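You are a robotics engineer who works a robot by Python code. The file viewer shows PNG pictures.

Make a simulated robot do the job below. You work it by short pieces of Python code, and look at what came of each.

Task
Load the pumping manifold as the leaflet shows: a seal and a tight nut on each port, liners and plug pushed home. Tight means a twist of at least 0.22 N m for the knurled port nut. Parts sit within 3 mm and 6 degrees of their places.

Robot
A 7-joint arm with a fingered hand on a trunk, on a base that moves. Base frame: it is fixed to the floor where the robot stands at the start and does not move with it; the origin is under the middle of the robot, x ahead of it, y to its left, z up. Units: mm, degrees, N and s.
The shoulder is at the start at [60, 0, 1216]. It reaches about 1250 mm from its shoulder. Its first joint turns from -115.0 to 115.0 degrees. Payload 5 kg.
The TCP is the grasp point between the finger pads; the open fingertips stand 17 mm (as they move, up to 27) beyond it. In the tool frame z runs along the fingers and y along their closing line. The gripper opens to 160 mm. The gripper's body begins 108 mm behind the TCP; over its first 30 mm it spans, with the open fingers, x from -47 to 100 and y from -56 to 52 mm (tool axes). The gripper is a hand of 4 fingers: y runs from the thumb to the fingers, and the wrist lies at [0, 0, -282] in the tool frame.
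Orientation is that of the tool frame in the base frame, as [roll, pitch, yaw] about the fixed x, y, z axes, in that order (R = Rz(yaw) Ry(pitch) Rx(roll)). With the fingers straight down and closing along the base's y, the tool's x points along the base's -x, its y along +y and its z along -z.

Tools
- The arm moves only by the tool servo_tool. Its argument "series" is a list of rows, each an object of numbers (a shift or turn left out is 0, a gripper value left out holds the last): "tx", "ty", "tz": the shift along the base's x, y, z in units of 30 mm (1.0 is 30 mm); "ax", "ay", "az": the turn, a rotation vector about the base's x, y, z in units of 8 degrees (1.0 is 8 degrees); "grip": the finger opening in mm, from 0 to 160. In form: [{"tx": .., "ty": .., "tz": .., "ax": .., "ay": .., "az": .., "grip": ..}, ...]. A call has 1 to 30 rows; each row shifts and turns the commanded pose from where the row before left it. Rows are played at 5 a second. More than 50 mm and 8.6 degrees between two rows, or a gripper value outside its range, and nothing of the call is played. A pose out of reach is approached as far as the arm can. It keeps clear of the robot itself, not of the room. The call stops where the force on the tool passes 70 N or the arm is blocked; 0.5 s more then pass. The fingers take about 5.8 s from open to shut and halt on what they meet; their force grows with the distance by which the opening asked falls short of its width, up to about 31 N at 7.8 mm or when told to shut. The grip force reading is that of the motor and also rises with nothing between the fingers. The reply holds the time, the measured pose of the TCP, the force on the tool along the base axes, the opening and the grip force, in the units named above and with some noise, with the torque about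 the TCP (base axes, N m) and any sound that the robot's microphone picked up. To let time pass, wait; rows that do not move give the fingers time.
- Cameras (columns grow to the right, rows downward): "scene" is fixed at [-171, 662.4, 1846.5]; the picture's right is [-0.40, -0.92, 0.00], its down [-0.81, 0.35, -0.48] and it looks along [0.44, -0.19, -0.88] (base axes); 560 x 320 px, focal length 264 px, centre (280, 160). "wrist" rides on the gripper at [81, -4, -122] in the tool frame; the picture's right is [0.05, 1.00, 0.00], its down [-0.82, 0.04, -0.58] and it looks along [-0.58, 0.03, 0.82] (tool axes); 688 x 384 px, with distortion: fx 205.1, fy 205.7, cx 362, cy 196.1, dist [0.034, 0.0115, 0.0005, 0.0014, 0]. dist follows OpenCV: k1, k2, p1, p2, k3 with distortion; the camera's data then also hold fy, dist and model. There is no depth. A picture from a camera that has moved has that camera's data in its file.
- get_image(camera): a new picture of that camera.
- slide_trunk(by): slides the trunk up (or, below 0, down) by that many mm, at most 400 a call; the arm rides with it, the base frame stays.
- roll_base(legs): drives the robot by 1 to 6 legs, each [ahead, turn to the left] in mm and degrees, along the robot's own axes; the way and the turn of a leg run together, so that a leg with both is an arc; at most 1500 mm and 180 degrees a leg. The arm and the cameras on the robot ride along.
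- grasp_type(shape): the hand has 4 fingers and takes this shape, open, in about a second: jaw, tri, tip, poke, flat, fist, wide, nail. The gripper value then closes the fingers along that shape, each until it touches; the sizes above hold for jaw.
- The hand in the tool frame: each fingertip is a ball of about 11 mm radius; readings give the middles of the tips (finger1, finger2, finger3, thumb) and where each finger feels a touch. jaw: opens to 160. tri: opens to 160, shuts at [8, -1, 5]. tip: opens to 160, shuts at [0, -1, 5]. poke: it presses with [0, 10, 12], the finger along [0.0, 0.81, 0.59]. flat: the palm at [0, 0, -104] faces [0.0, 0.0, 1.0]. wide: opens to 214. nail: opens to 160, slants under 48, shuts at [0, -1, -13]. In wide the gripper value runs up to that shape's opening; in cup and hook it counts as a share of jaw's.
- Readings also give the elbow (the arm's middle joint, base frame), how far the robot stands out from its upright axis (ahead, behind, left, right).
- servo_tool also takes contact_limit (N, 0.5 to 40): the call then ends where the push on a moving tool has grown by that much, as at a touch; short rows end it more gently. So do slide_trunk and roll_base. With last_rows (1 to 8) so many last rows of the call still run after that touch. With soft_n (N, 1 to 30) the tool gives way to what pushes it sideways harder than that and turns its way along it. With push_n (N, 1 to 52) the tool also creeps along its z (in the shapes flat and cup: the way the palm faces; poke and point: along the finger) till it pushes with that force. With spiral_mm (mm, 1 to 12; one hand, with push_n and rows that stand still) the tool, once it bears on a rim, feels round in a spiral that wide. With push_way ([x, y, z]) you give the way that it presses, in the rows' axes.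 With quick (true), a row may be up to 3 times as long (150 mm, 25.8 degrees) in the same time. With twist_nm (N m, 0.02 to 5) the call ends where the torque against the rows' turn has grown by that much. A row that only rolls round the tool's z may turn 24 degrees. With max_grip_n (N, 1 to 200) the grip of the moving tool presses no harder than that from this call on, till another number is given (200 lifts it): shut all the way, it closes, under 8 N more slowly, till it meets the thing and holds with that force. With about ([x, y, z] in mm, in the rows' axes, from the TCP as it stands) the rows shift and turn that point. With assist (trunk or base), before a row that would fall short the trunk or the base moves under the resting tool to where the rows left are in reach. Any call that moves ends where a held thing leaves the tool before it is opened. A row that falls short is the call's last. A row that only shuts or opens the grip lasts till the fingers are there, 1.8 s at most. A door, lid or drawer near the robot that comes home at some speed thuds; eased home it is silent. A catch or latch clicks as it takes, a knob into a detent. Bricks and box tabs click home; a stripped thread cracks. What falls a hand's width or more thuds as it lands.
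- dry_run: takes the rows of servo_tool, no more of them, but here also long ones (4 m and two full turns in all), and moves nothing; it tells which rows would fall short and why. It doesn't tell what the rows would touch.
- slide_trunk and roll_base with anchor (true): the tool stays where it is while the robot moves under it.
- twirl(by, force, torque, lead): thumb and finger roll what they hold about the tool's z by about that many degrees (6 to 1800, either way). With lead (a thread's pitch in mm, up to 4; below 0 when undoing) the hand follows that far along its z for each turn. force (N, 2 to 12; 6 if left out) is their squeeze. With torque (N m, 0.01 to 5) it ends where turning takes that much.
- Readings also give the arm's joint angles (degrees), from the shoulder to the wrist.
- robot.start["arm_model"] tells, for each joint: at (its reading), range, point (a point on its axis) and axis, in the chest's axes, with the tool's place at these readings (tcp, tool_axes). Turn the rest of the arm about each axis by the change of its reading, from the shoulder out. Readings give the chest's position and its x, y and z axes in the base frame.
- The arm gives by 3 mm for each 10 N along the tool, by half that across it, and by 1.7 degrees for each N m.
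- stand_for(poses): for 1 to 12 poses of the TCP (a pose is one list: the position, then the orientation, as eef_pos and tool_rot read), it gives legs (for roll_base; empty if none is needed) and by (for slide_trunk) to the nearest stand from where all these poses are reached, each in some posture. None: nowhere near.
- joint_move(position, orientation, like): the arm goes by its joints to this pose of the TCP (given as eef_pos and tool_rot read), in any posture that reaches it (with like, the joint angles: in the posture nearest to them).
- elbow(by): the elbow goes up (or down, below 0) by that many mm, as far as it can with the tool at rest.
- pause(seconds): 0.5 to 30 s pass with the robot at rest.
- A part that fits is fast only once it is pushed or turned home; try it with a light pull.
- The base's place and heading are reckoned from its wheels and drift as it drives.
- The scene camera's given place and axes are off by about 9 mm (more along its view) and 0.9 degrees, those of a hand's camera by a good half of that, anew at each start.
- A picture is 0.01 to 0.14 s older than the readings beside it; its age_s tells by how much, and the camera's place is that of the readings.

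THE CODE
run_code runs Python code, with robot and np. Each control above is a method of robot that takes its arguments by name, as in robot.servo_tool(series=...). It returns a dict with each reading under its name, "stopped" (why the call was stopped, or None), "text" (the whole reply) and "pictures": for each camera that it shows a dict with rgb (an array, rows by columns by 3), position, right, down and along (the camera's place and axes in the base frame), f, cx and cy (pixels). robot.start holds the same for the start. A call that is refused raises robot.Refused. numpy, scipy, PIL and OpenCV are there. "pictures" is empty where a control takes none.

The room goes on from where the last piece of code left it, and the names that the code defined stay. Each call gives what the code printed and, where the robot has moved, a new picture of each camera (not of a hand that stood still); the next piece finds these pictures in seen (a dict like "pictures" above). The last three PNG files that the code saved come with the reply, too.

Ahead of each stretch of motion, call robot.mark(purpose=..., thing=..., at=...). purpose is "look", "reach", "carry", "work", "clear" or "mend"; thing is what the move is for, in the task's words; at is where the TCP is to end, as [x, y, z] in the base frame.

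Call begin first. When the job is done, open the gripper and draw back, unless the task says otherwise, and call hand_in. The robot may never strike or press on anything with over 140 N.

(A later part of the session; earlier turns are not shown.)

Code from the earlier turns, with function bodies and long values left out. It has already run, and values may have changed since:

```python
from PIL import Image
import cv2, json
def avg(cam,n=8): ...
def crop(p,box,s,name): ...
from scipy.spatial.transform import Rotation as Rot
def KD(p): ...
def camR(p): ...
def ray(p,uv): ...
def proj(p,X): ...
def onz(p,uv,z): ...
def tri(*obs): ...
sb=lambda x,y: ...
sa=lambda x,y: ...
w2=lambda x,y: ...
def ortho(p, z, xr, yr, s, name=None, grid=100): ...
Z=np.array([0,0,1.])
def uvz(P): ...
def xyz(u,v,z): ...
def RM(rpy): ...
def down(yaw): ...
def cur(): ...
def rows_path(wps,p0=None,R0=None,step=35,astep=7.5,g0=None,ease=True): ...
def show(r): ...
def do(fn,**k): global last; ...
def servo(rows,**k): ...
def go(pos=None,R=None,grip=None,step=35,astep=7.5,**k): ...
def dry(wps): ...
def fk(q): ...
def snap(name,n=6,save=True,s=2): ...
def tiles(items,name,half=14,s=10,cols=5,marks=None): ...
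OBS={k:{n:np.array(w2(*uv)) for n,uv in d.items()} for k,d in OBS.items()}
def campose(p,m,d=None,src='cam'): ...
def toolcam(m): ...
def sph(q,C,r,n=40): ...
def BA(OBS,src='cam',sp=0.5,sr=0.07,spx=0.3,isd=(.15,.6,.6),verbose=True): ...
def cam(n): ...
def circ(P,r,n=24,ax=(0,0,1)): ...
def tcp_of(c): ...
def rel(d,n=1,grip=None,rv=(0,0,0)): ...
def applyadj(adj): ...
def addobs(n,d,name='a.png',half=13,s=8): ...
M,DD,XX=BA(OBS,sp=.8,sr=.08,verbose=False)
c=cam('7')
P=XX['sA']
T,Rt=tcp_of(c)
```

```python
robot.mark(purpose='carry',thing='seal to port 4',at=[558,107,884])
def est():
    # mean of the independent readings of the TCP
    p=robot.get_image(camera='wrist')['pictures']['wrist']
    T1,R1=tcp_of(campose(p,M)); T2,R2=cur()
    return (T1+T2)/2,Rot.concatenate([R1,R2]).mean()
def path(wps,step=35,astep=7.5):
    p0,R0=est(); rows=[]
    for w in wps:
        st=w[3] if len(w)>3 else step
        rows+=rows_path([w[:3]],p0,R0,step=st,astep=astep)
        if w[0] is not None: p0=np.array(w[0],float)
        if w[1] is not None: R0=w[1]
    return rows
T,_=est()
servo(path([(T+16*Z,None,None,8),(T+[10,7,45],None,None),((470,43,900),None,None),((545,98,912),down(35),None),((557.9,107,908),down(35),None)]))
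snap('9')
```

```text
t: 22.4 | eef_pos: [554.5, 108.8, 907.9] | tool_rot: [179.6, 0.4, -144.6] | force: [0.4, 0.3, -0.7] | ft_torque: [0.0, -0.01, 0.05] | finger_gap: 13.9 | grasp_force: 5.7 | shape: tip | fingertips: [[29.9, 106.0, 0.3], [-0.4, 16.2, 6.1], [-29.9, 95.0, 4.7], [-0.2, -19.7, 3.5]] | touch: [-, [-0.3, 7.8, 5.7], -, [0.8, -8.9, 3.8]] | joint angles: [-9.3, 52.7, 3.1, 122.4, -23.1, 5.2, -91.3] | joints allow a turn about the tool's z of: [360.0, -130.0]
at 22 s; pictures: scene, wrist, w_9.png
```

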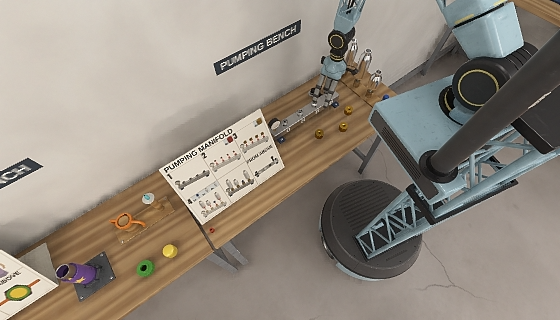

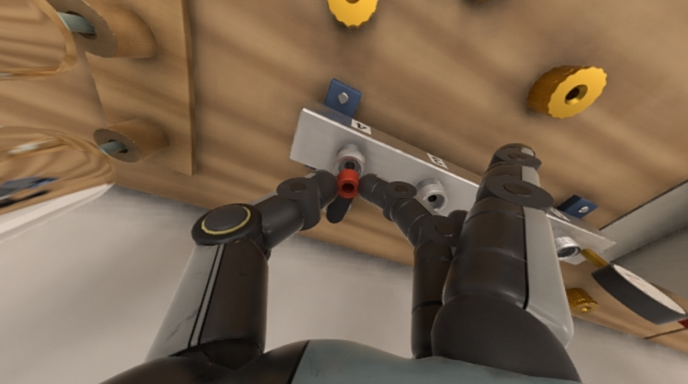

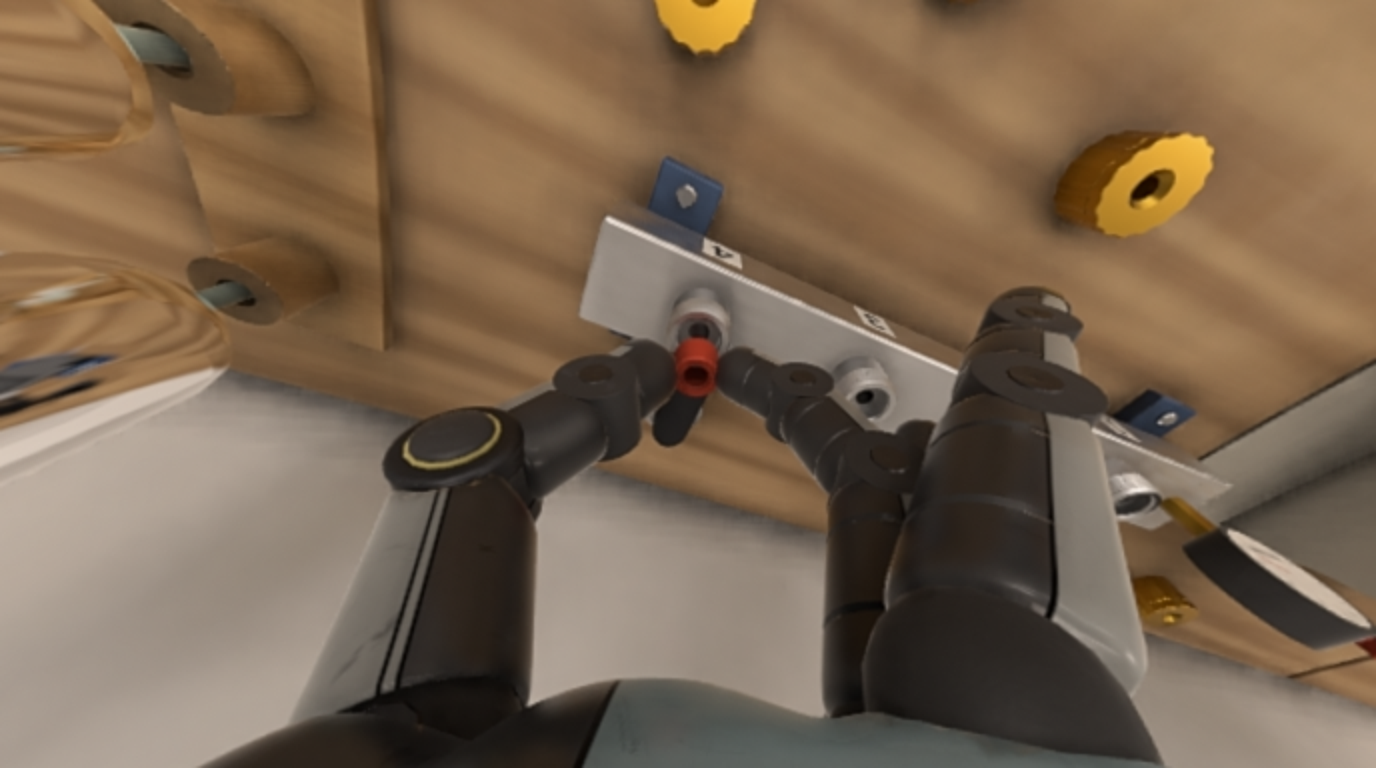

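```python
applyadj({'n1':{'7':(-.5,-.3)},'scrRF':{'7':(0,.2)},'rscr':{'7':(-.5,0)},'rc1':{'7':(-.3,-.3)},'rc2':{'7':(-1.2,0)},'sA':{'7':(-.1,.4)}})
addobs('9',{'mcF':(607,216),'mcB':(579,317),'scrRF':(686,196),'p4':(701,333),'p3':(869,401),'p1':(1135,504),'n3':(1153,190),'scrLF':(1169,420),'rackc':(385,350),'n4':(1176,612),'mcLF':(1232,488)},half=13,s=8)
def ov(c,P,rs,half=22,s=14,col=(0,255,0)):
    im=ortho(c,P[2],(P[0]-half,P[0]+half),(P[1]-half,P[1]+half),s,grid=0)[:2*half*s-1,:2*half*s-1].copy()
    for r in rs:
        for t in np.linspace(0,2*np.pi,36,endpoint=False): cv2.circle(im,(int(round(half*s+r*s*np.cos(t))),int(round(half*s+r*s*np.sin(t)))),1,col,-1)
    cv2.drawMarker(im,(half*s,half*s),col,cv2.MARKER_CROSS,14,1)
    return im
def sheet(ims,name,cols=3):
    ims=list(ims)
    while len(ims)%cols: ims.append(np.zeros_like(ims[0]))
    Image.fromarray(np.vstack([np.hstack(ims[i:i+cols]) for i in range(0,len(ims),cols)])).save(name)
M,DD,XX=BA(OBS,sp=.8,sr=.08,verbose=True)
c=cam('9');T,Rt=tcp_of(c);print(T,Rt.as_euler('xyz',degrees=True))
Ps=T+Rt.apply([0,-1,4.3])
sheet([ov(c,XX['p4'],(10,13),s=10),ov(c,XX['p3'],(10,13),s=10),ov(c,Ps,(5,9),s=10),ov(c,Ps-14*Z,(9,),s=10),ov(c,XX['p4']-10*Z,(5,),s=10),ov(c,XX['p4']-24.3*Z,(13,),s=10)],'b.png')
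```

```text
cam cost 124.2206187725406 dof 136 m [ 1.71  8.82 -2.08 -0.3   0.3   0.01  0.04 -0.28 -0.22] sd [0.53 0.63 0.62 0.1  0.11 0.14 0.14 0.42 0.47]
0 [-0.66  0.1  -0.49  0.    0.04 -0.  ]
1 [ 0.38  0.97  0.31  0.   -0.06 -0.04]
2 [-0.09 -0.09  0.11  0.06  0.    0.07]
3 [-0.53 -0.33  0.59 -0.    0.02 -0.01]
4 [ 0.73 -0.57 -0.32  0.06 -0.01  0.05]
5 [ 0.52  0.23  0.17 -0.02 -0.01  0.01]
6 [-0.88  0.62  0.84 -0.05 -0.01  0.03]
7 [-0.5   0.35 -0.43  0.05  0.   -0.01]
9 [ 1.11 -1.63 -0.76 -0.09  0.05 -0.08]
scrRB [602.23  92.34 811.96] [605.61 -66.67 811.96] sd [0.73 0.74 0.88] 0:0.1,0.1 1:-0.1,-0.1 2:0.1,-0.0
scrRF [525.95  73.47 811.96] [527.04 -65.16 811.96] sd [0.65 0.61 0.85] 1:-0.0,0.0 2:0.4,-0.1 3:0.1,0.2 4:-0.2,0.0 5:-0.2,-0.2 6:-0.4,-0.1 7:-0.0,0.1 9:0.4,0.2
scrLF [442.55 405.87 811.91] [532.51 277.5  811.91] sd [1.09 1.33 0.88] 2:-0.0,0.2 4:-0.1,0.4 9:0.1,-0.3
scrLB [518.46 425.77 811.95] [610.99 277.07 811.95] sd [1.26 1.49 0.88] 1:-0.1,-0.2 2:0.1,0.2
p4 [557.43 107.36 868.94] [566.22 -40.57 868.94] sd [0.61 0.6  0.88] 0:-0.2,-0.0 1:0.4,0.5 2:0.2,-0.4 3:0.1,-0.5 4:-0.0,-0.5 9:-0.4,1.2
p3 [535.57 194.9  868.94] [567.77  49.64 868.94] sd [0.65 0.68 0.88] 1:0.1,-0.0 2:0.1,-0.2 9:0.1,0.5
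p2 [513.72 282.44 868.94] [569.32 139.85 868.94] sd [0.77 0.86 0.88] 1:0.0,-0.1 2:-0.1,-0.1
p1 [491.87 369.97 868.95] [570.87 230.06 868.95] sd [0.95 1.09 0.88] 1:0.1,-0.0 2:0.1,-0.1 4:0.6,-0.2 9:-0.9,0.2
mcB [595.57  61.4  845.4 ] [591.17 -94.83 845.4 ] sd [0.68 0.65 0.84] 0:0.4,0.1 1:-0.2,-0.2 2:-0.3,0.5 3:-0.2,0.1 4:-0.3,-0.1 5:0.1,-0.3 9:0.3,-0.5
mcF [546.82  49.27 845.12] [540.94 -93.94 845.12] sd [0.62 0.58 0.82] 0:-0.1,0.0 1:0.0,0.3 2:-0.2,-0.1 3:-0.1,0.2 4:0.1,-0.2 5:0.1,0.7 6:0.7,0.1 9:-0.3,-0.5
n1 [462.93  38.23 826.41] [457.05 -82.89 826.41] sd [0.7  0.6  0.85] 3:0.1,-0.1 5:-0.2,0.1 6:0.1,0.1 7:0.1,-0.0
n2 [386.45 111.48 826.43] [402.13   7.66 826.43] sd [0.6  0.67 0.86] 2:-0.1,-0.0 3:0.1,-0.0 4:0.0,-0.0
n3 [397.1  234.71 826.44] [444.31 123.94 826.44] sd [0.71 0.81 0.86] 1:-0.0,0.2 2:-0.2,0.1 3:-0.0,0.2 6:-0.1,-0.0 9:0.1,-0.3
sA [380.12 -21.6  814.13] [ 361.58 -119.25  814.13] sd [0.64 0.58 1.08] 3:-0.1,-0.1 4:-0.3,0.3 5:0.2,-0.3 6:0.1,0.1 7:0.0,0.0
rackc [712.56 -19.7  805.  ] [ 683.18 -203.45  805.  ] sd [0.98 0.94 1.48] 0:-0.1,-0.1 1:-0.2,-0.2 2:0.0,0.3 9:0.1,-0.0
signB [ 735.94  188.74 1108.91] [ 759.72   -8.17 1108.91] sd [1.03 0.79 0.95] 0:0.0,-0.1 1:0.0,0.0 2:-0.1,0.0
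rscr [ 385.4  -110.59  812.6 ] [ 343.65 -206.57  812.6 ] sd [0.94 0.81 1.49] 4:0.2,-0.2 5:0.2,0.1 6:0.1,-0.1 7:-0.4,0.0
rc1 [ 390.68 -169.02  808.78] [ 333.62 -264.38  808.78] sd [1.02 1.2  1.51] 4:-0.1,-0.0 5:-0.0,0.1 6:-0.1,0.1 7:0.1,-0.1
rc2 [ 373.85 -103.12  808.09] [ 334.42 -196.36  808.09] sd [0.9  0.79 1.6 ] 4:0.1,0.4 5:-0.1,0.0 6:-0.1,-0.2 7:0.2,0.0
[556.16 106.9  908.32] [ 179.64    0.24 -144.63]
at 22 s; pictures: a.png, b.png
```

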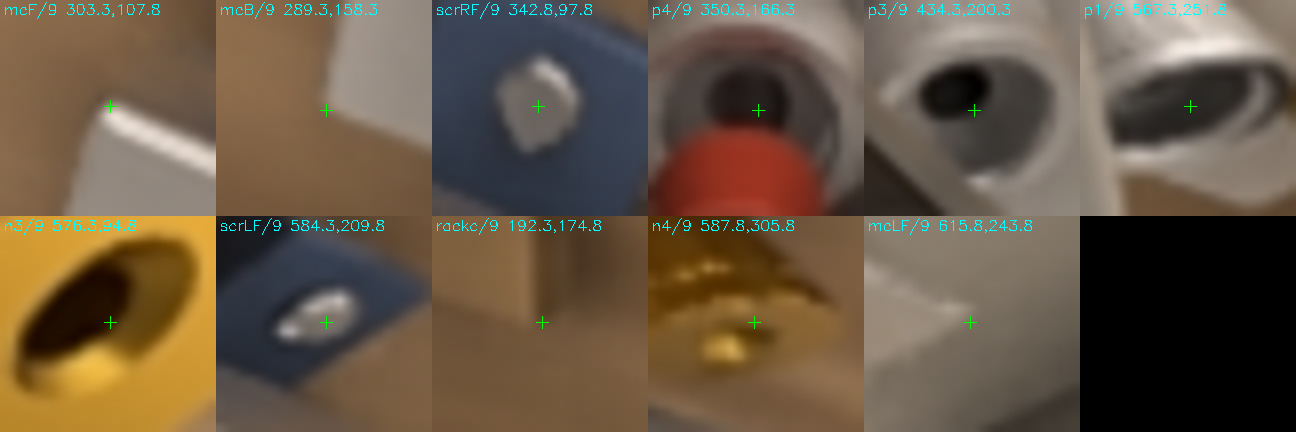

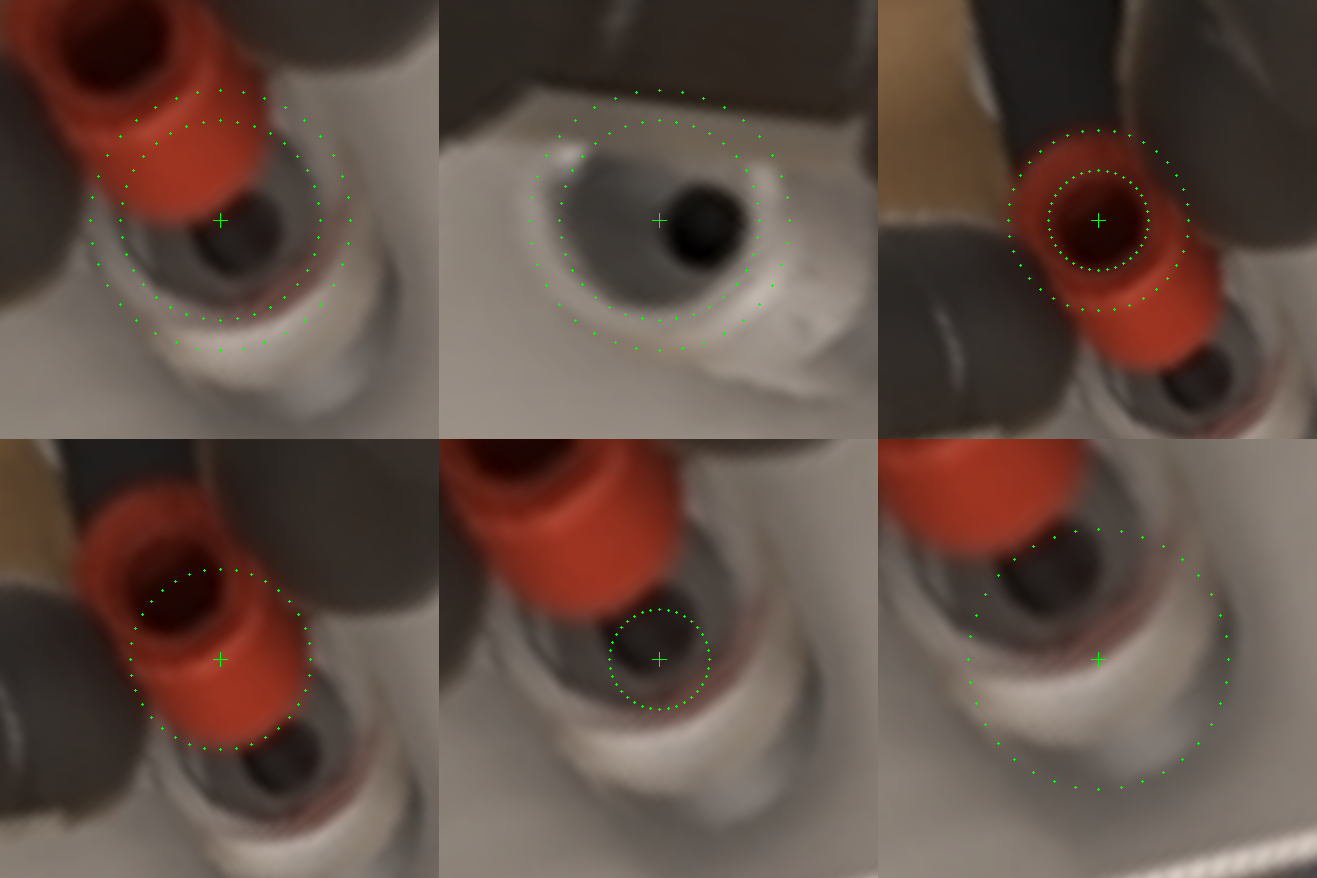

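```python
applyadj({'mcF':{'9':(-.8,-.5)},'mcB':{'9':(-.4,-.6)},'scrRF':{'9':(-.3,.4)},'p4':{'9':(-.9,1.8)},'p3':{'9':(.4,1.1)},'p1':{'9':(-.7,.3)},'n3':{'9':(-.8,-.6)},'scrLF':{'9':(-.6,-.2)},'rackc':{'9':(-.7,-.1)},'n4':{'9':(-1.5,1.8)}})
OBS['n4']['0']=np.array(w2(1318,28))+.3
Pb=T+Rt.apply([0,-1,18.3]); d=np.array([558.1,107.5,872.5])-Pb; print(d)
servo(rel((d[0],d[1],d[2]*.6),2)+rel((0,0,d[2]*.4),2))
snap('10',save=False)
def track(n,ref,keys,half=9,z=None,verbose=True):
    # find landmarks in picture n by matching plan-view patches of picture ref
    c=cam(n);cr=cam(ref);out={}
    for k in keys:
        P=XX[k];s=6
        A=ortho(cr,P[2],(P[0]-half,P[0]+half),(P[1]-half,P[1]+half),s,grid=0)[:2*half*s-1,:2*half*s-1]
        h2=half+6
        B=ortho(c,P[2],(P[0]-h2,P[0]+h2),(P[1]-h2,P[1]+h2),s,grid=0)[:2*h2*s-1,:2*h2*s-1]
        R=cv2.matchTemplate(B,A,cv2.TM_CCOEFF_NORMED);i,j=np.unravel_index(R.argmax(),R.shape)
        off=np.array([-(i-6*s)/s,-(j-6*s)/s,0])
        if verbose: print(k,off[:2],round(float(R.max()),3))
        if R.max()>.85: out[k]=off
    return out
track('10','9',['mcF','mcB','scrRF','p3'])
c=cam('10');T,Rt=tcp_of(c);Ps=T+Rt.apply([0,-1,4.3]);print(T,Ps)
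sheet([ov(c,XX['p4'],(10,13),s=10),ov(c,XX['p3'],(10,13),s=10),ov(c,Ps,(5,9),s=10)],'b.png')
tiles([('10',(349,180),'',[])],'a.png',half=40,s=9,cols=1)
```

```text
[  1.36   1.28 -17.51]
t: 23.6 | eef_pos: [557.4, 109.5, 889.4] | tool_rot: [179.6, 0.5, -144.6] | force: [-1.0, 0.1, 1.6] | ft_torque: [-0.01, 0.02, -0.02] | finger_gap: 13.9 | grasp_force: 6.3 | shape: tip | fingertips: [[29.9, 106.0, 0.3], [-0.4, 16.2, 6.1], [-29.9, 95.0, 4.7], [0.8, -18.8, 4.2]] | touch: [-, [-0.9, 8.3, 5.7], -, [1.7, -9.0, 3.8]] | joint angles: [-9.9, 54.9, 2.4, 121.2, -23.2, 3.9, -90.9] | joints allow a turn about the tool's z of: [360.0, -130.0]
mcF [-0.33  1.  ] 0.987
mcB [-0.17  0.67] 0.99
scrRF [-0.17  1.  ] 0.931
p3 [-2.    0.67] 0.698
[556.79 108.88 889.95] [557.38 108.1  885.64]
at 24 s; pictures: scene, wrist, b.png, a.png
```

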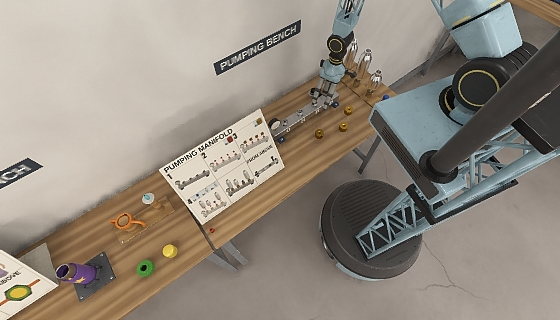

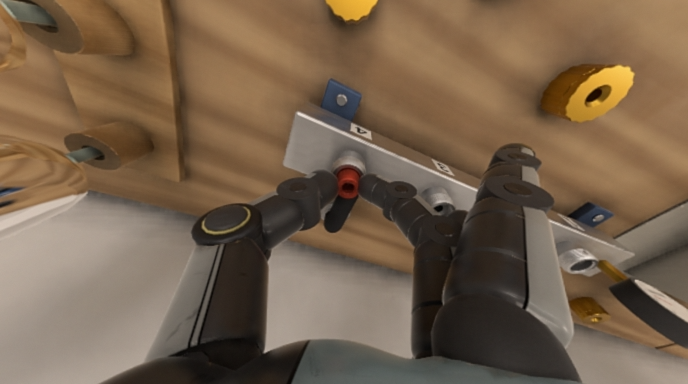

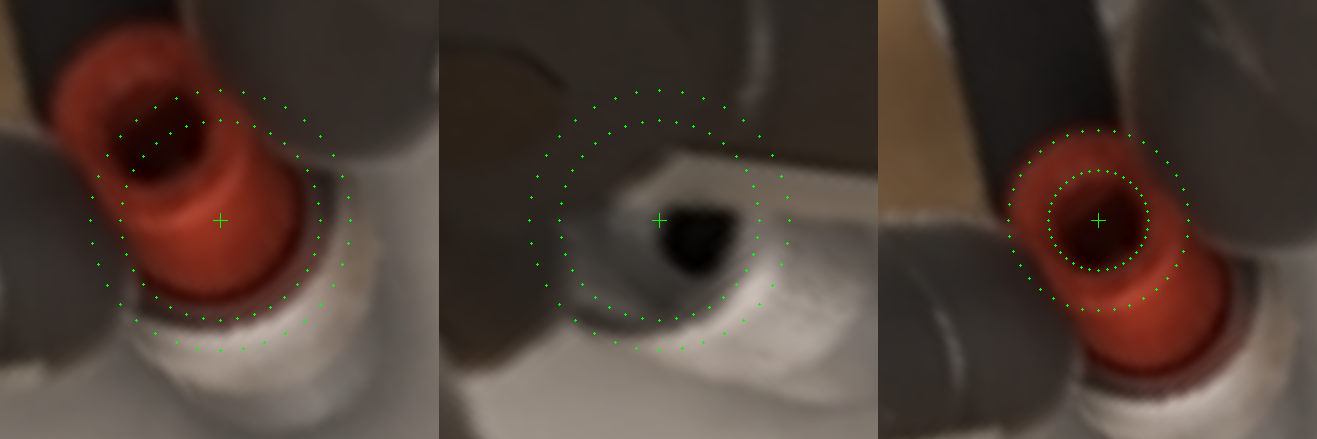

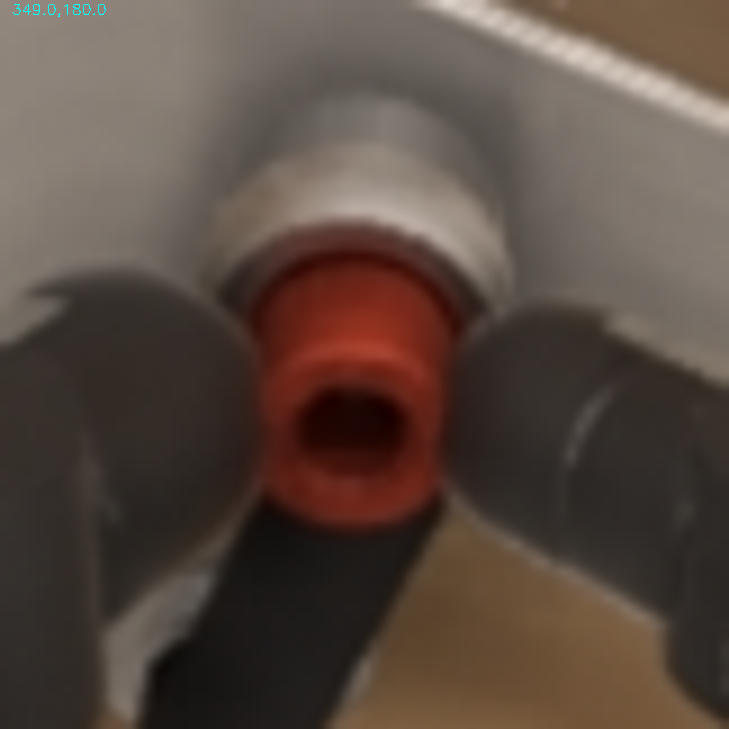

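```python
servo(rel((0.3,0.3,-0.6),1)+rel((0,0,-5.4),9),contact_limit=3)
snap('11',save=False)
c=cam('11');T,Rt=tcp_of(c);Ps=T+Rt.apply([0,-1,4.3]);print(T,Ps)
track('11','9',['mcF','mcB','scrRF'])
tiles([('10',(349,180),'',[]),('11',(349,180),'',[])],'a.png',half=35,s=9,cols=2)
```

```text
t: 25.0 | eef_pos: [557.1, 109.5, 889.0] | tool_rot: [179.6, 0.5, -144.6] | force: [-1.8, -0.1, 2.1] | ft_torque: [-0.03, -0.01, -0.01] | finger_gap: 14.6 | grasp_force: 5.5 | shape: tip | fingertips: [[29.9, 106.0, 0.3], [-0.4, 16.2, 6.1], [-29.9, 95.0, 4.7], [0.0, -20.0, 3.4]] | touch: [-, [-1.2, 8.1, 4.9], -, [0.9, -9.0, 4.3]] | joint angles: [-10.0, 55.0, 2.4, 121.3, -23.3, 3.8, -90.8] | joints allow a turn about the tool's z of: [360.0, -130.0] | stopped in row 4: the force on the tool changed by as much as was asked; the commanded pose now lies on the row's line, as far along as the tool got
STOPPED: stopped in row 4: the force on the tool changed by as much as was asked; the commanded pose now lies on the row's line, as far along as the tool got
[556.52 108.73 889.58] [557.11 107.95 885.28]
mcF [-0.33  0.83] 0.987
mcB [0.   0.83] 0.992
scrRF [-0.17  0.83] 0.892
at 25 s; pictures: scene, wrist, a.png
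```

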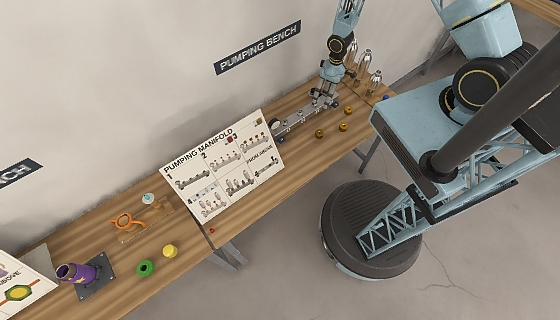

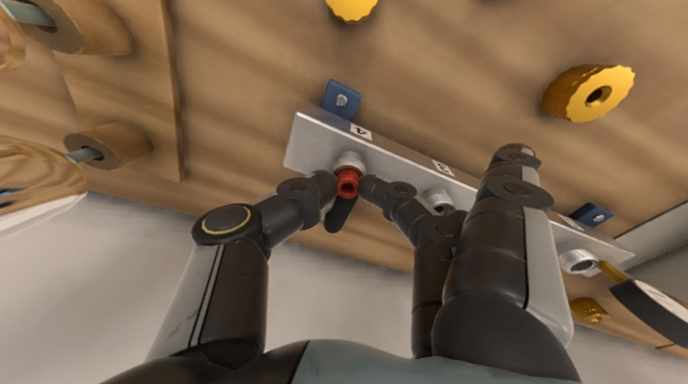

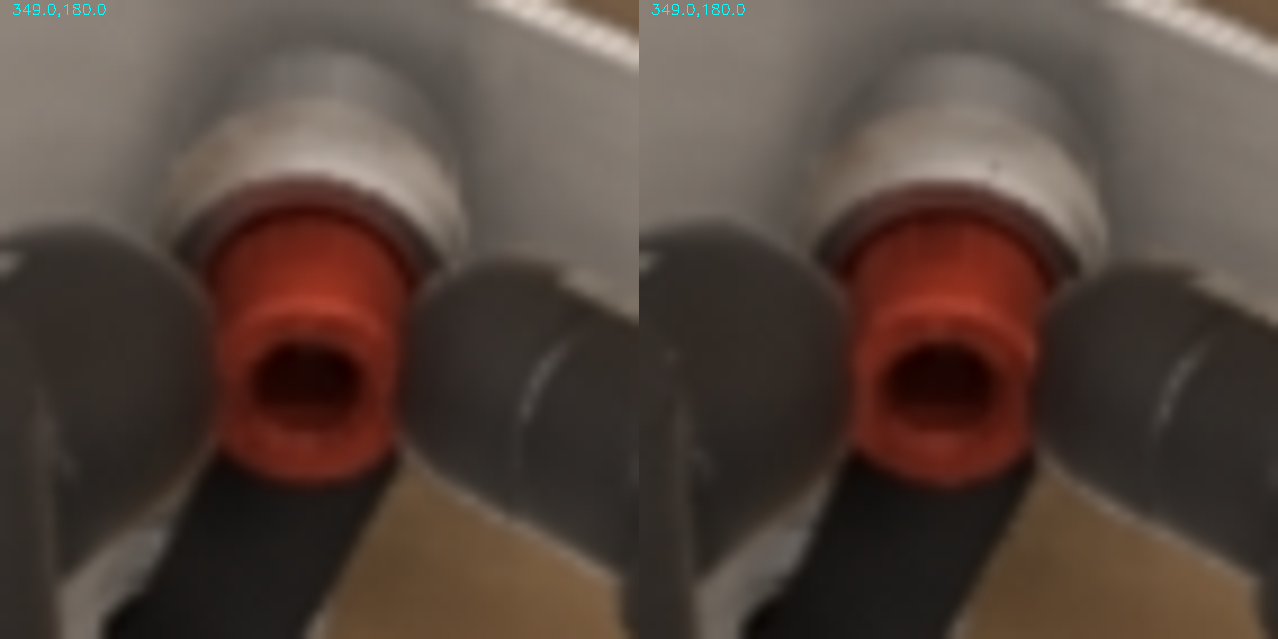

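```python
servo(rel((-1.6,-0.4,0),2)+rel((0,0,-5.4),9),contact_limit=3)
snap('12',save=False)
c=cam('12');T,Rt=tcp_of(c);Ps=T+Rt.apply([0,-1,4.3]);print(T,Ps)
track('12','9',['mcF','mcB','scrRF'])
tiles([('11',(349,180),'',[]),('12',(349,180),'',[])],'a.png',half=35,s=9,cols=2)
```

```text
t: 26.9 | eef_pos: [556.4, 108.8, 888.9] | tool_rot: [179.6, 0.5, -144.6] | force: [-0.4, 0.0, 0.7] | ft_torque: [0.03, 0.0, 0.0] | finger_gap: 15.0 | grasp_force: 5.7 | shape: tip | fingertips: [[29.9, 106.0, 0.3], [0.4, 15.8, 5.4], [-29.9, 95.0, 4.7], [0.0, -20.0, 3.4]] | touch: [-, [-1.3, 8.7, 6.9], -, [1.4, -9.3, 4.4]] | joint angles: [-9.9, 55.0, 2.4, 121.3, -23.4, 3.7, -90.8] | joints allow a turn about the tool's z of: [360.0, -130.0] | stopped in row 7: the force on the tool changed by as much as was asked; the commanded pose now lies on the row's line, as far along as the tool got
STOPPED: stopped in row 7: the force on the tool changed by as much as was asked; the commanded pose now lies on the row's line, as far along as the tool got
[557.3  107.77 889.83] [557.89 107.01 885.52]
mcF [1.   0.33] 0.99
mcB [1.67 0.17] 0.99
scrRF [1. 1.] 0.94
at 27 s; pictures: scene, wrist, a.png
```

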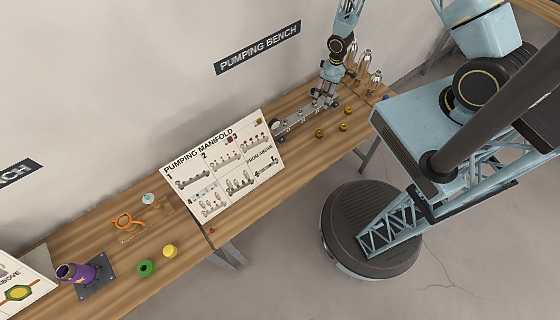

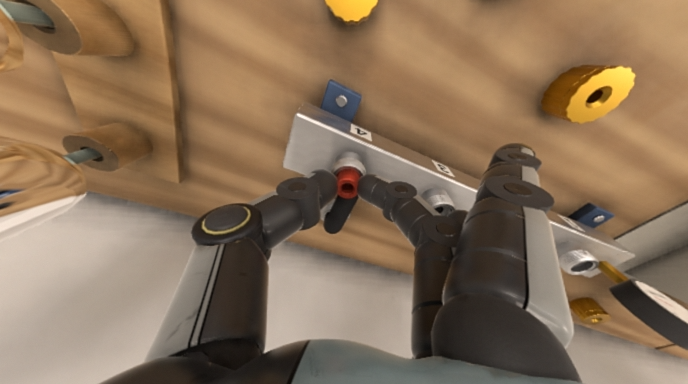

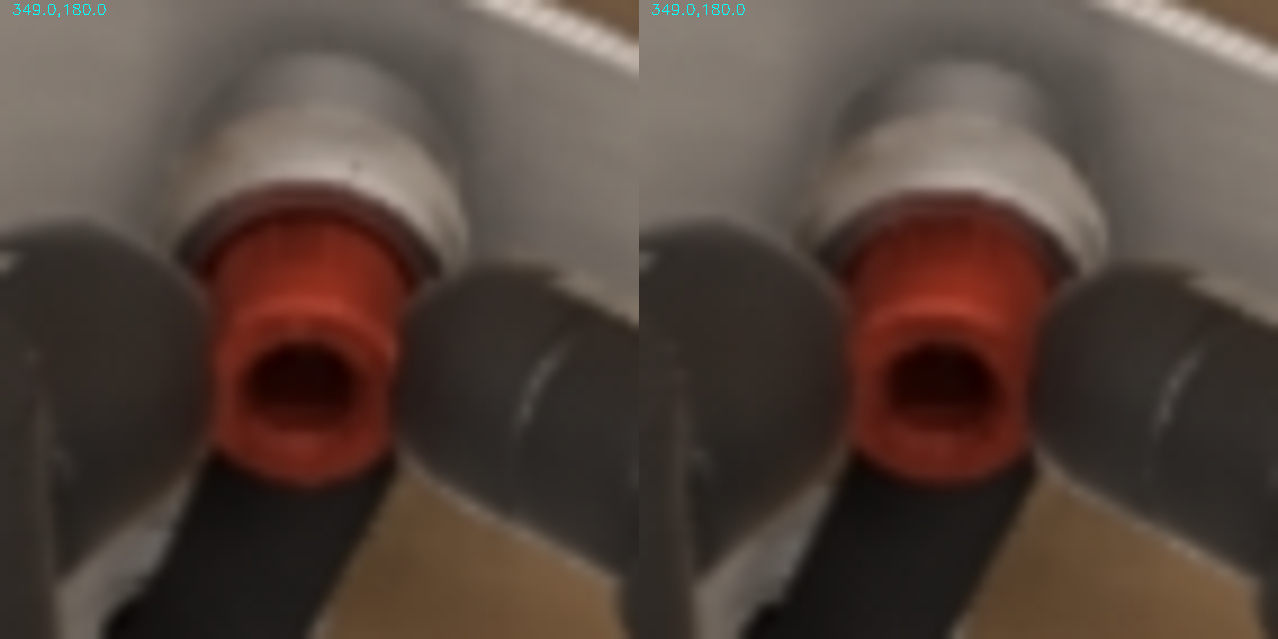

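```python
M,DD,XX=BA(OBS,sp=.8,sr=.08,verbose=False)
print([XX[k] for k in('p1','p2','p3','p4','mcF','n4')])
it=[];it2=[]
for n,k in [('4','p4'),('4','p1'),('5','p1'),('9','p1'),('9','p3'),('9','p4'),('12','p1'),('12','p3')]:
    c=cam(n);P=XX[k]
    it.append((n,proj(c,P-8*Z)[0],n+k,[]))
    it2.append((n,proj(c,P-8*Z)[0],n+k,proj(c,np.vstack([circ(P,10),circ(P,13)]))))
tiles(it,'a.png',half=27,s=7,cols=4);tiles(it2,'b.png',half=27,s=7,cols=4)
sheet([ov(cam(n),XX[k],(),s=10) for n,k in [('0','p4'),('1','p4'),('1','p3'),('2','p4'),('2','p3'),('3','p4')]],'c.png')
```

```text
cam cost 94.63244345880707 dof 137 m [ 1.78  8.6  -2.04 -0.41  0.35 -0.06  0.04  0.06 -0.53] sd [0.54 0.63 0.62 0.09 0.1  0.14 0.14 0.39 0.47]
[array([491.96, 369.79, 869.76]), array([513.82, 282.32, 869.76]), array([535.68, 194.83, 869.76]), array([557.55, 107.35, 869.76]), array([546.73,  49.09, 845.12]), array([542.96, 644.07, 823.3 ])]
at 27 s; pictures: a.png, b.png, c.png
```

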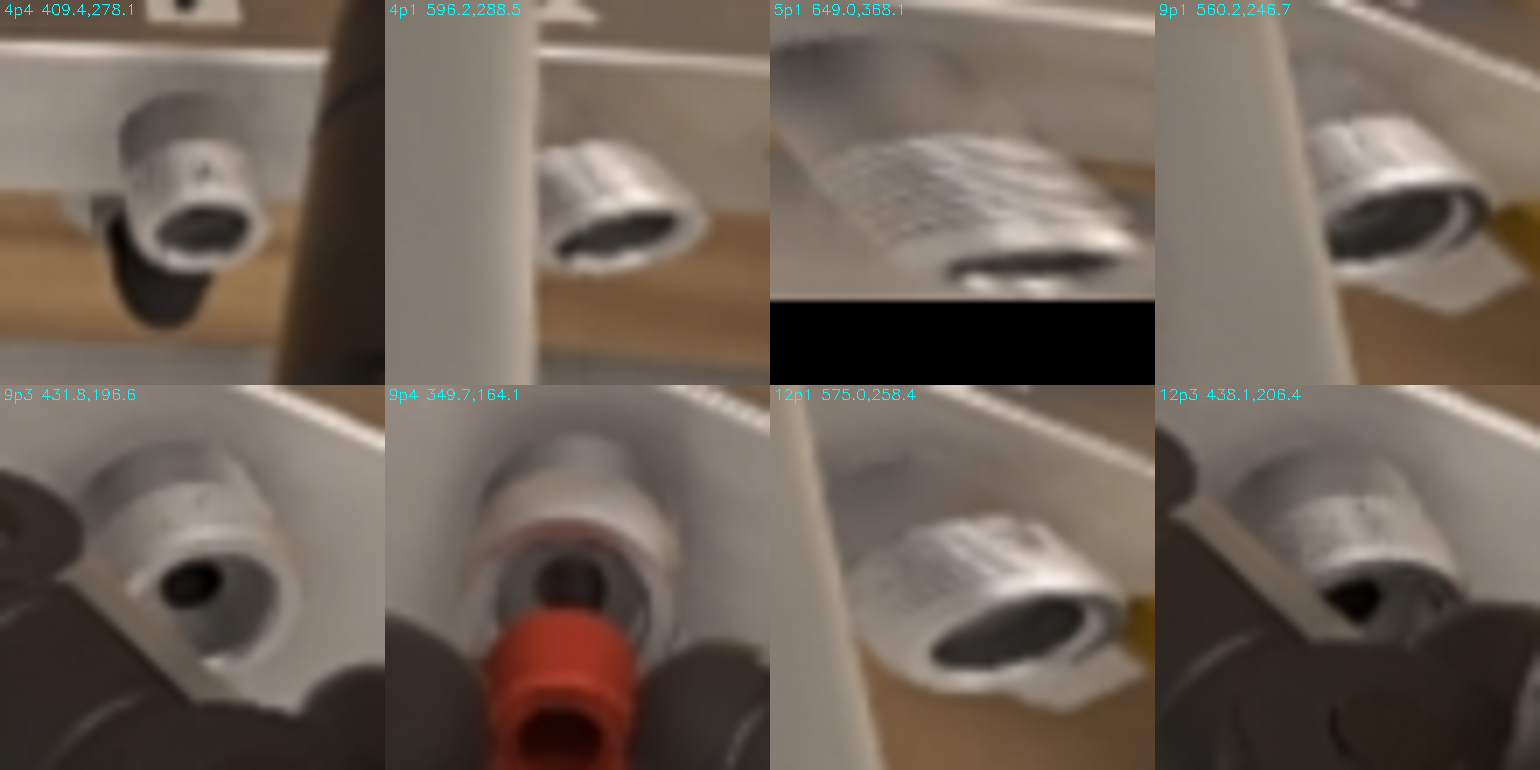

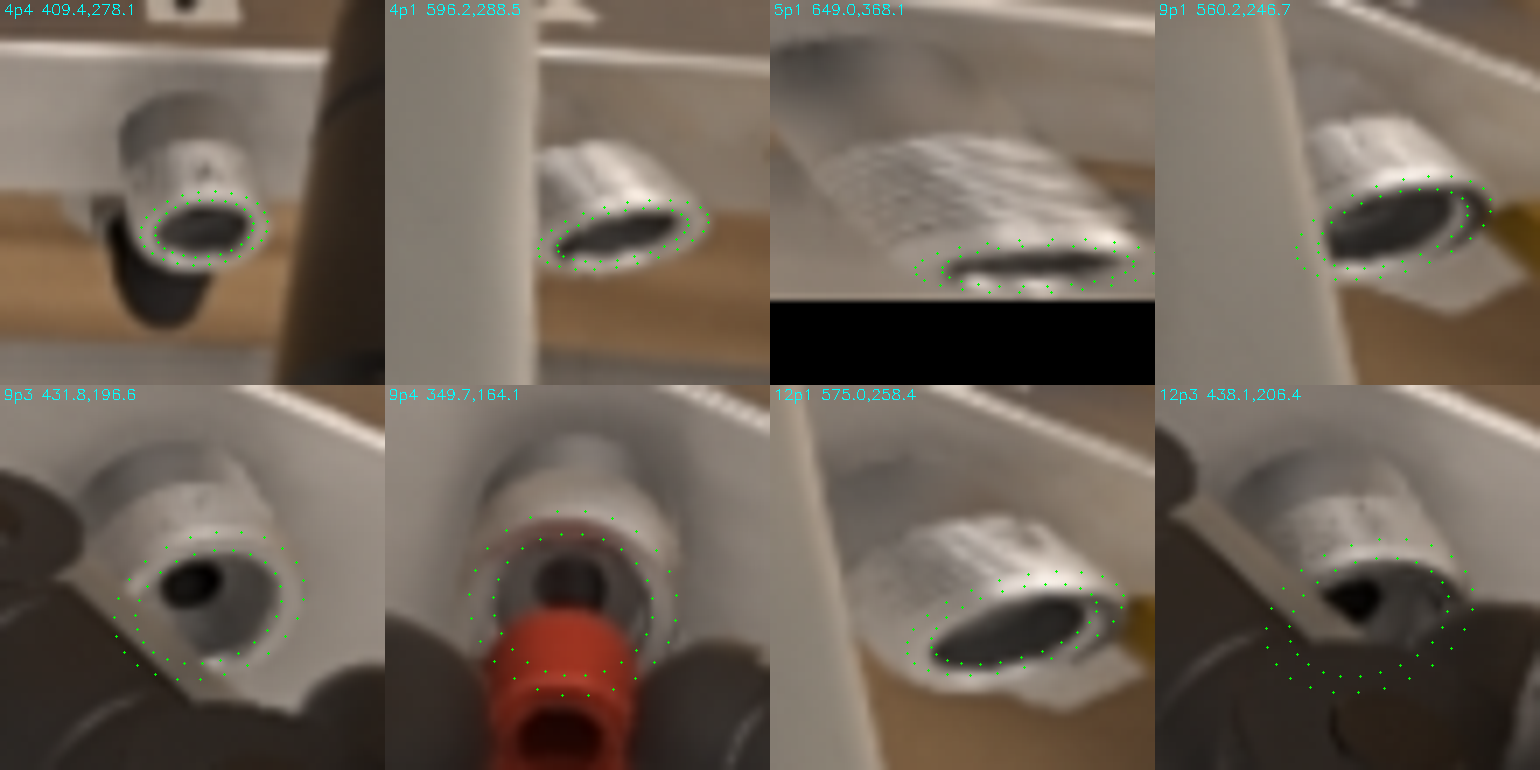

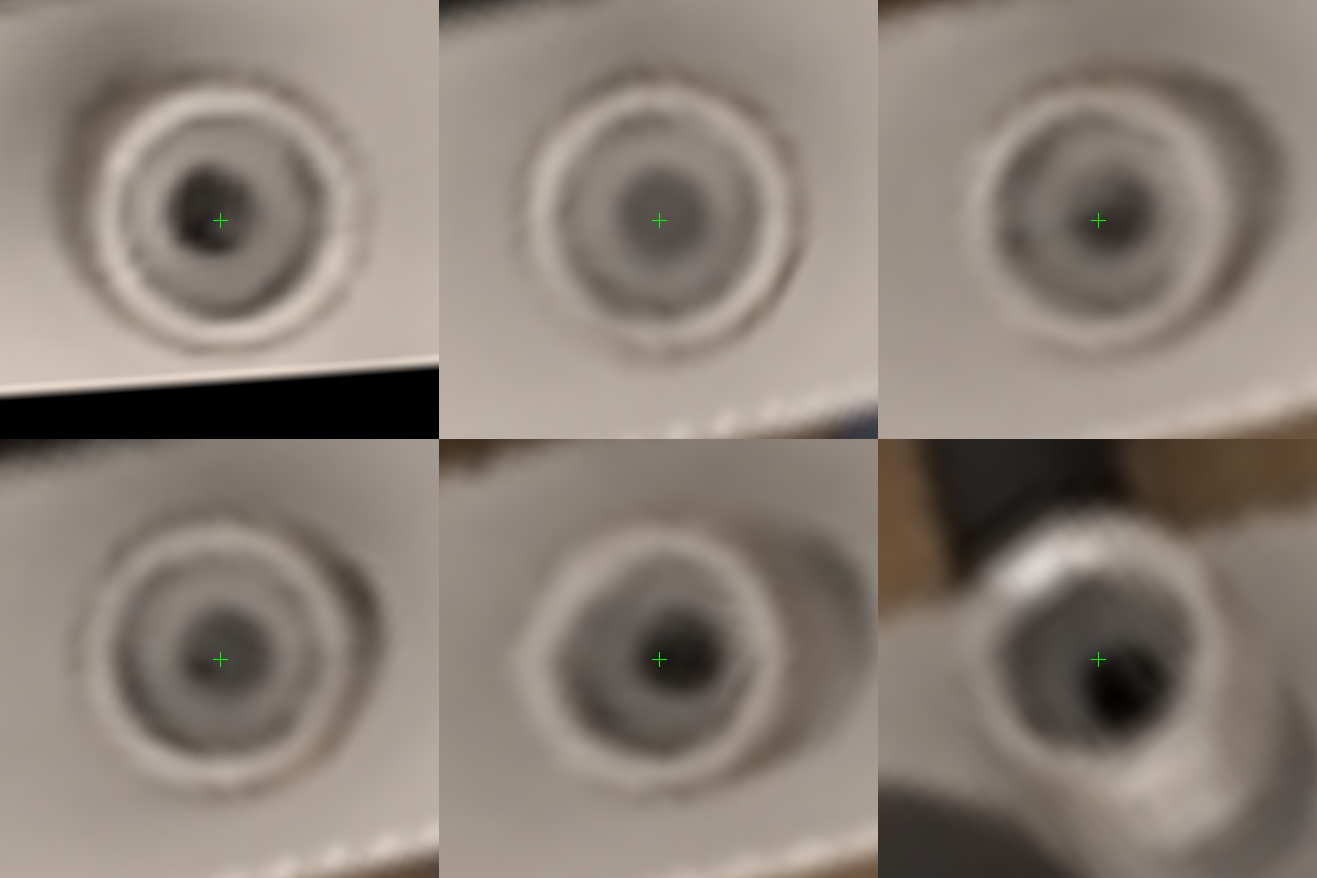

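```python
robot.mark(purpose='work',thing='seal into port 4',at=[557,108,885])
servo(rel((0,0,0),9),push_n=6,max_grip_n=8)
snap('13',save=False)
c=cam('13');T,Rt=tcp_of(c);print(T)
track('13','9',['mcF','mcB','scrRF'])
tiles([('12',(349,180),'',[]),('13',(349,180),'',[])],'a.png',half=35,s=9,cols=2)
```

```text
t: 28.9 | eef_pos: [557.2, 109.4, 888.3] | tool_rot: [179.4, 0.6, -144.6] | force: [-0.7, 0.7, 5.8] | mean force: [-0.9, 0.66, 4.87] | ft_torque: [0.14, 0.02, -0.02] | finger_gap: 15.3 | grasp_force: 8.3 | shape: tip | fingertips: [[29.9, 106.0, 0.3], [0.3, 14.9, 4.4], [-29.9, 95.0, 4.7], [0.0, -20.0, 3.4]] | touch: [-, [-1.3, 8.8, 9.4], [-29.0, 95.4, 14.7], [0.5, -10.1, 4.6]] | joint angles: [-9.7, 55.1, 2.5, 121.3, -23.4, 3.6, -90.8] | joints allow a turn about the tool's z of: [360.0, -130.0]
[556.75 108.04 888.83]
mcF [ 1.17 -0.33] 0.988
mcB [1.67 0.  ] 0.991
scrRF [1. 0.] 0.949
at 29 s; pictures: scene, wrist, a.png
```

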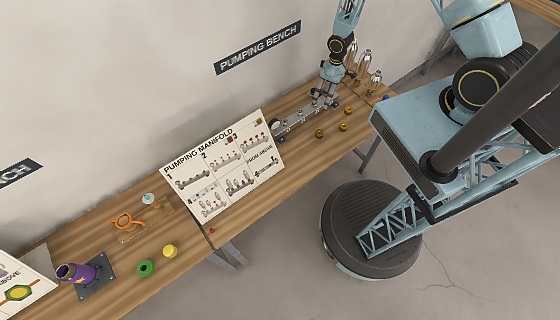

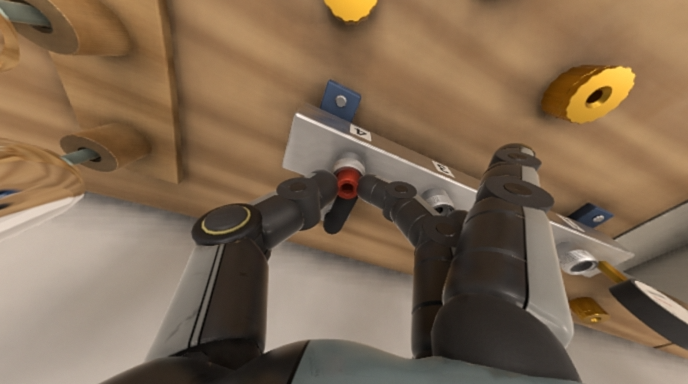

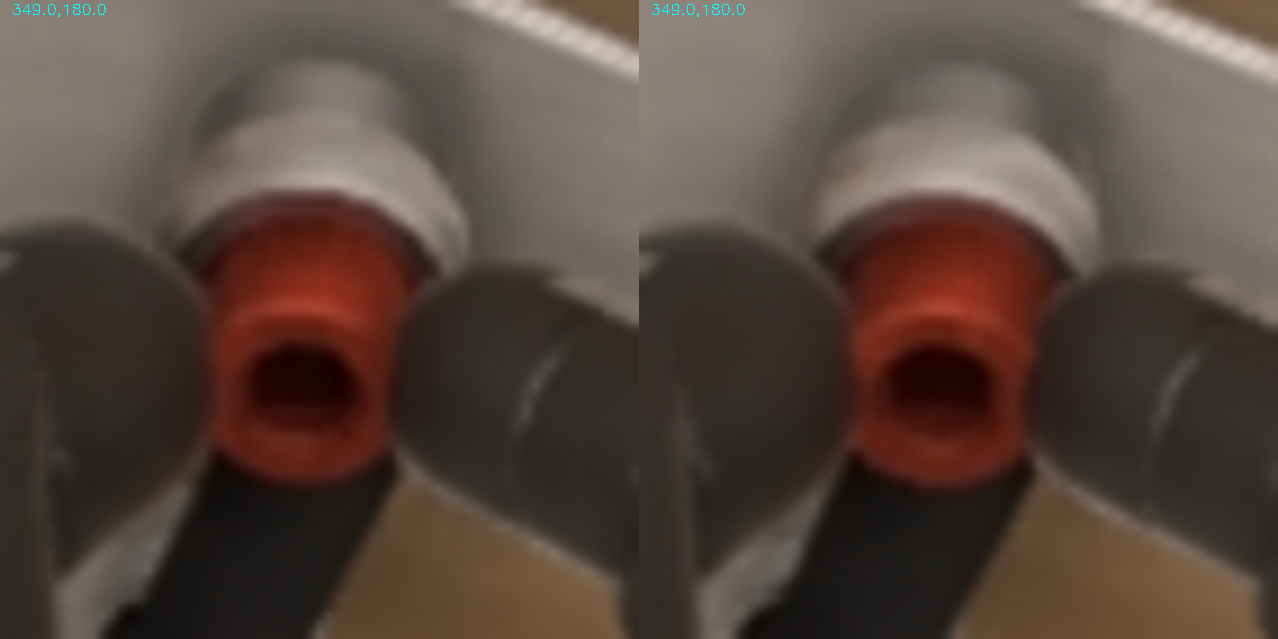

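```python
robot.mark(purpose='clear',thing='seal in port 4',at=[557,108,890])
servo(rel((0,0,2),1)+rel((0,0,0),2,grip=32))
snap('14',save=False)
c=cam('14');T,Rt=tcp_of(c);print(T)
track('14','9',['mcF','mcB','scrRF'])
tiles([('13',(349,180),'',[]),('14',(349,180),'',[])],'a.png',half=35,s=9,cols=2)
```

```text
t: 31.0 | eef_pos: [556.4, 108.2, 887.4] | tool_rot: [179.6, 0.5, -144.5] | force: [0.8, 0.5, 0.6] | mean force: [-0.24, -0.36, -0.23] | ft_torque: [0.01, 0.01, -0.02] | finger_gap: 32.0 | grasp_force: 0.1 | shape: tip | fingertips: [[29.9, 121.5, -10.7], [1.0, 25.8, 5.8], [-30.0, 121.1, -12.6], [0.5, -29.2, 3.7]] | joint angles: [-10.0, 55.2, 2.3, 121.3, -23.4, 3.5, -90.7] | joints allow a turn about the tool's z of: [360.0, -130.0]
[556.44 107.53 887.7 ]
mcF [0.67 0.33] 0.979
mcB [ 0.67 -0.33] 0.927
scrRF [0.67 0.5 ] 0.973
at 31 s; pictures: scene, wrist, a.png
```

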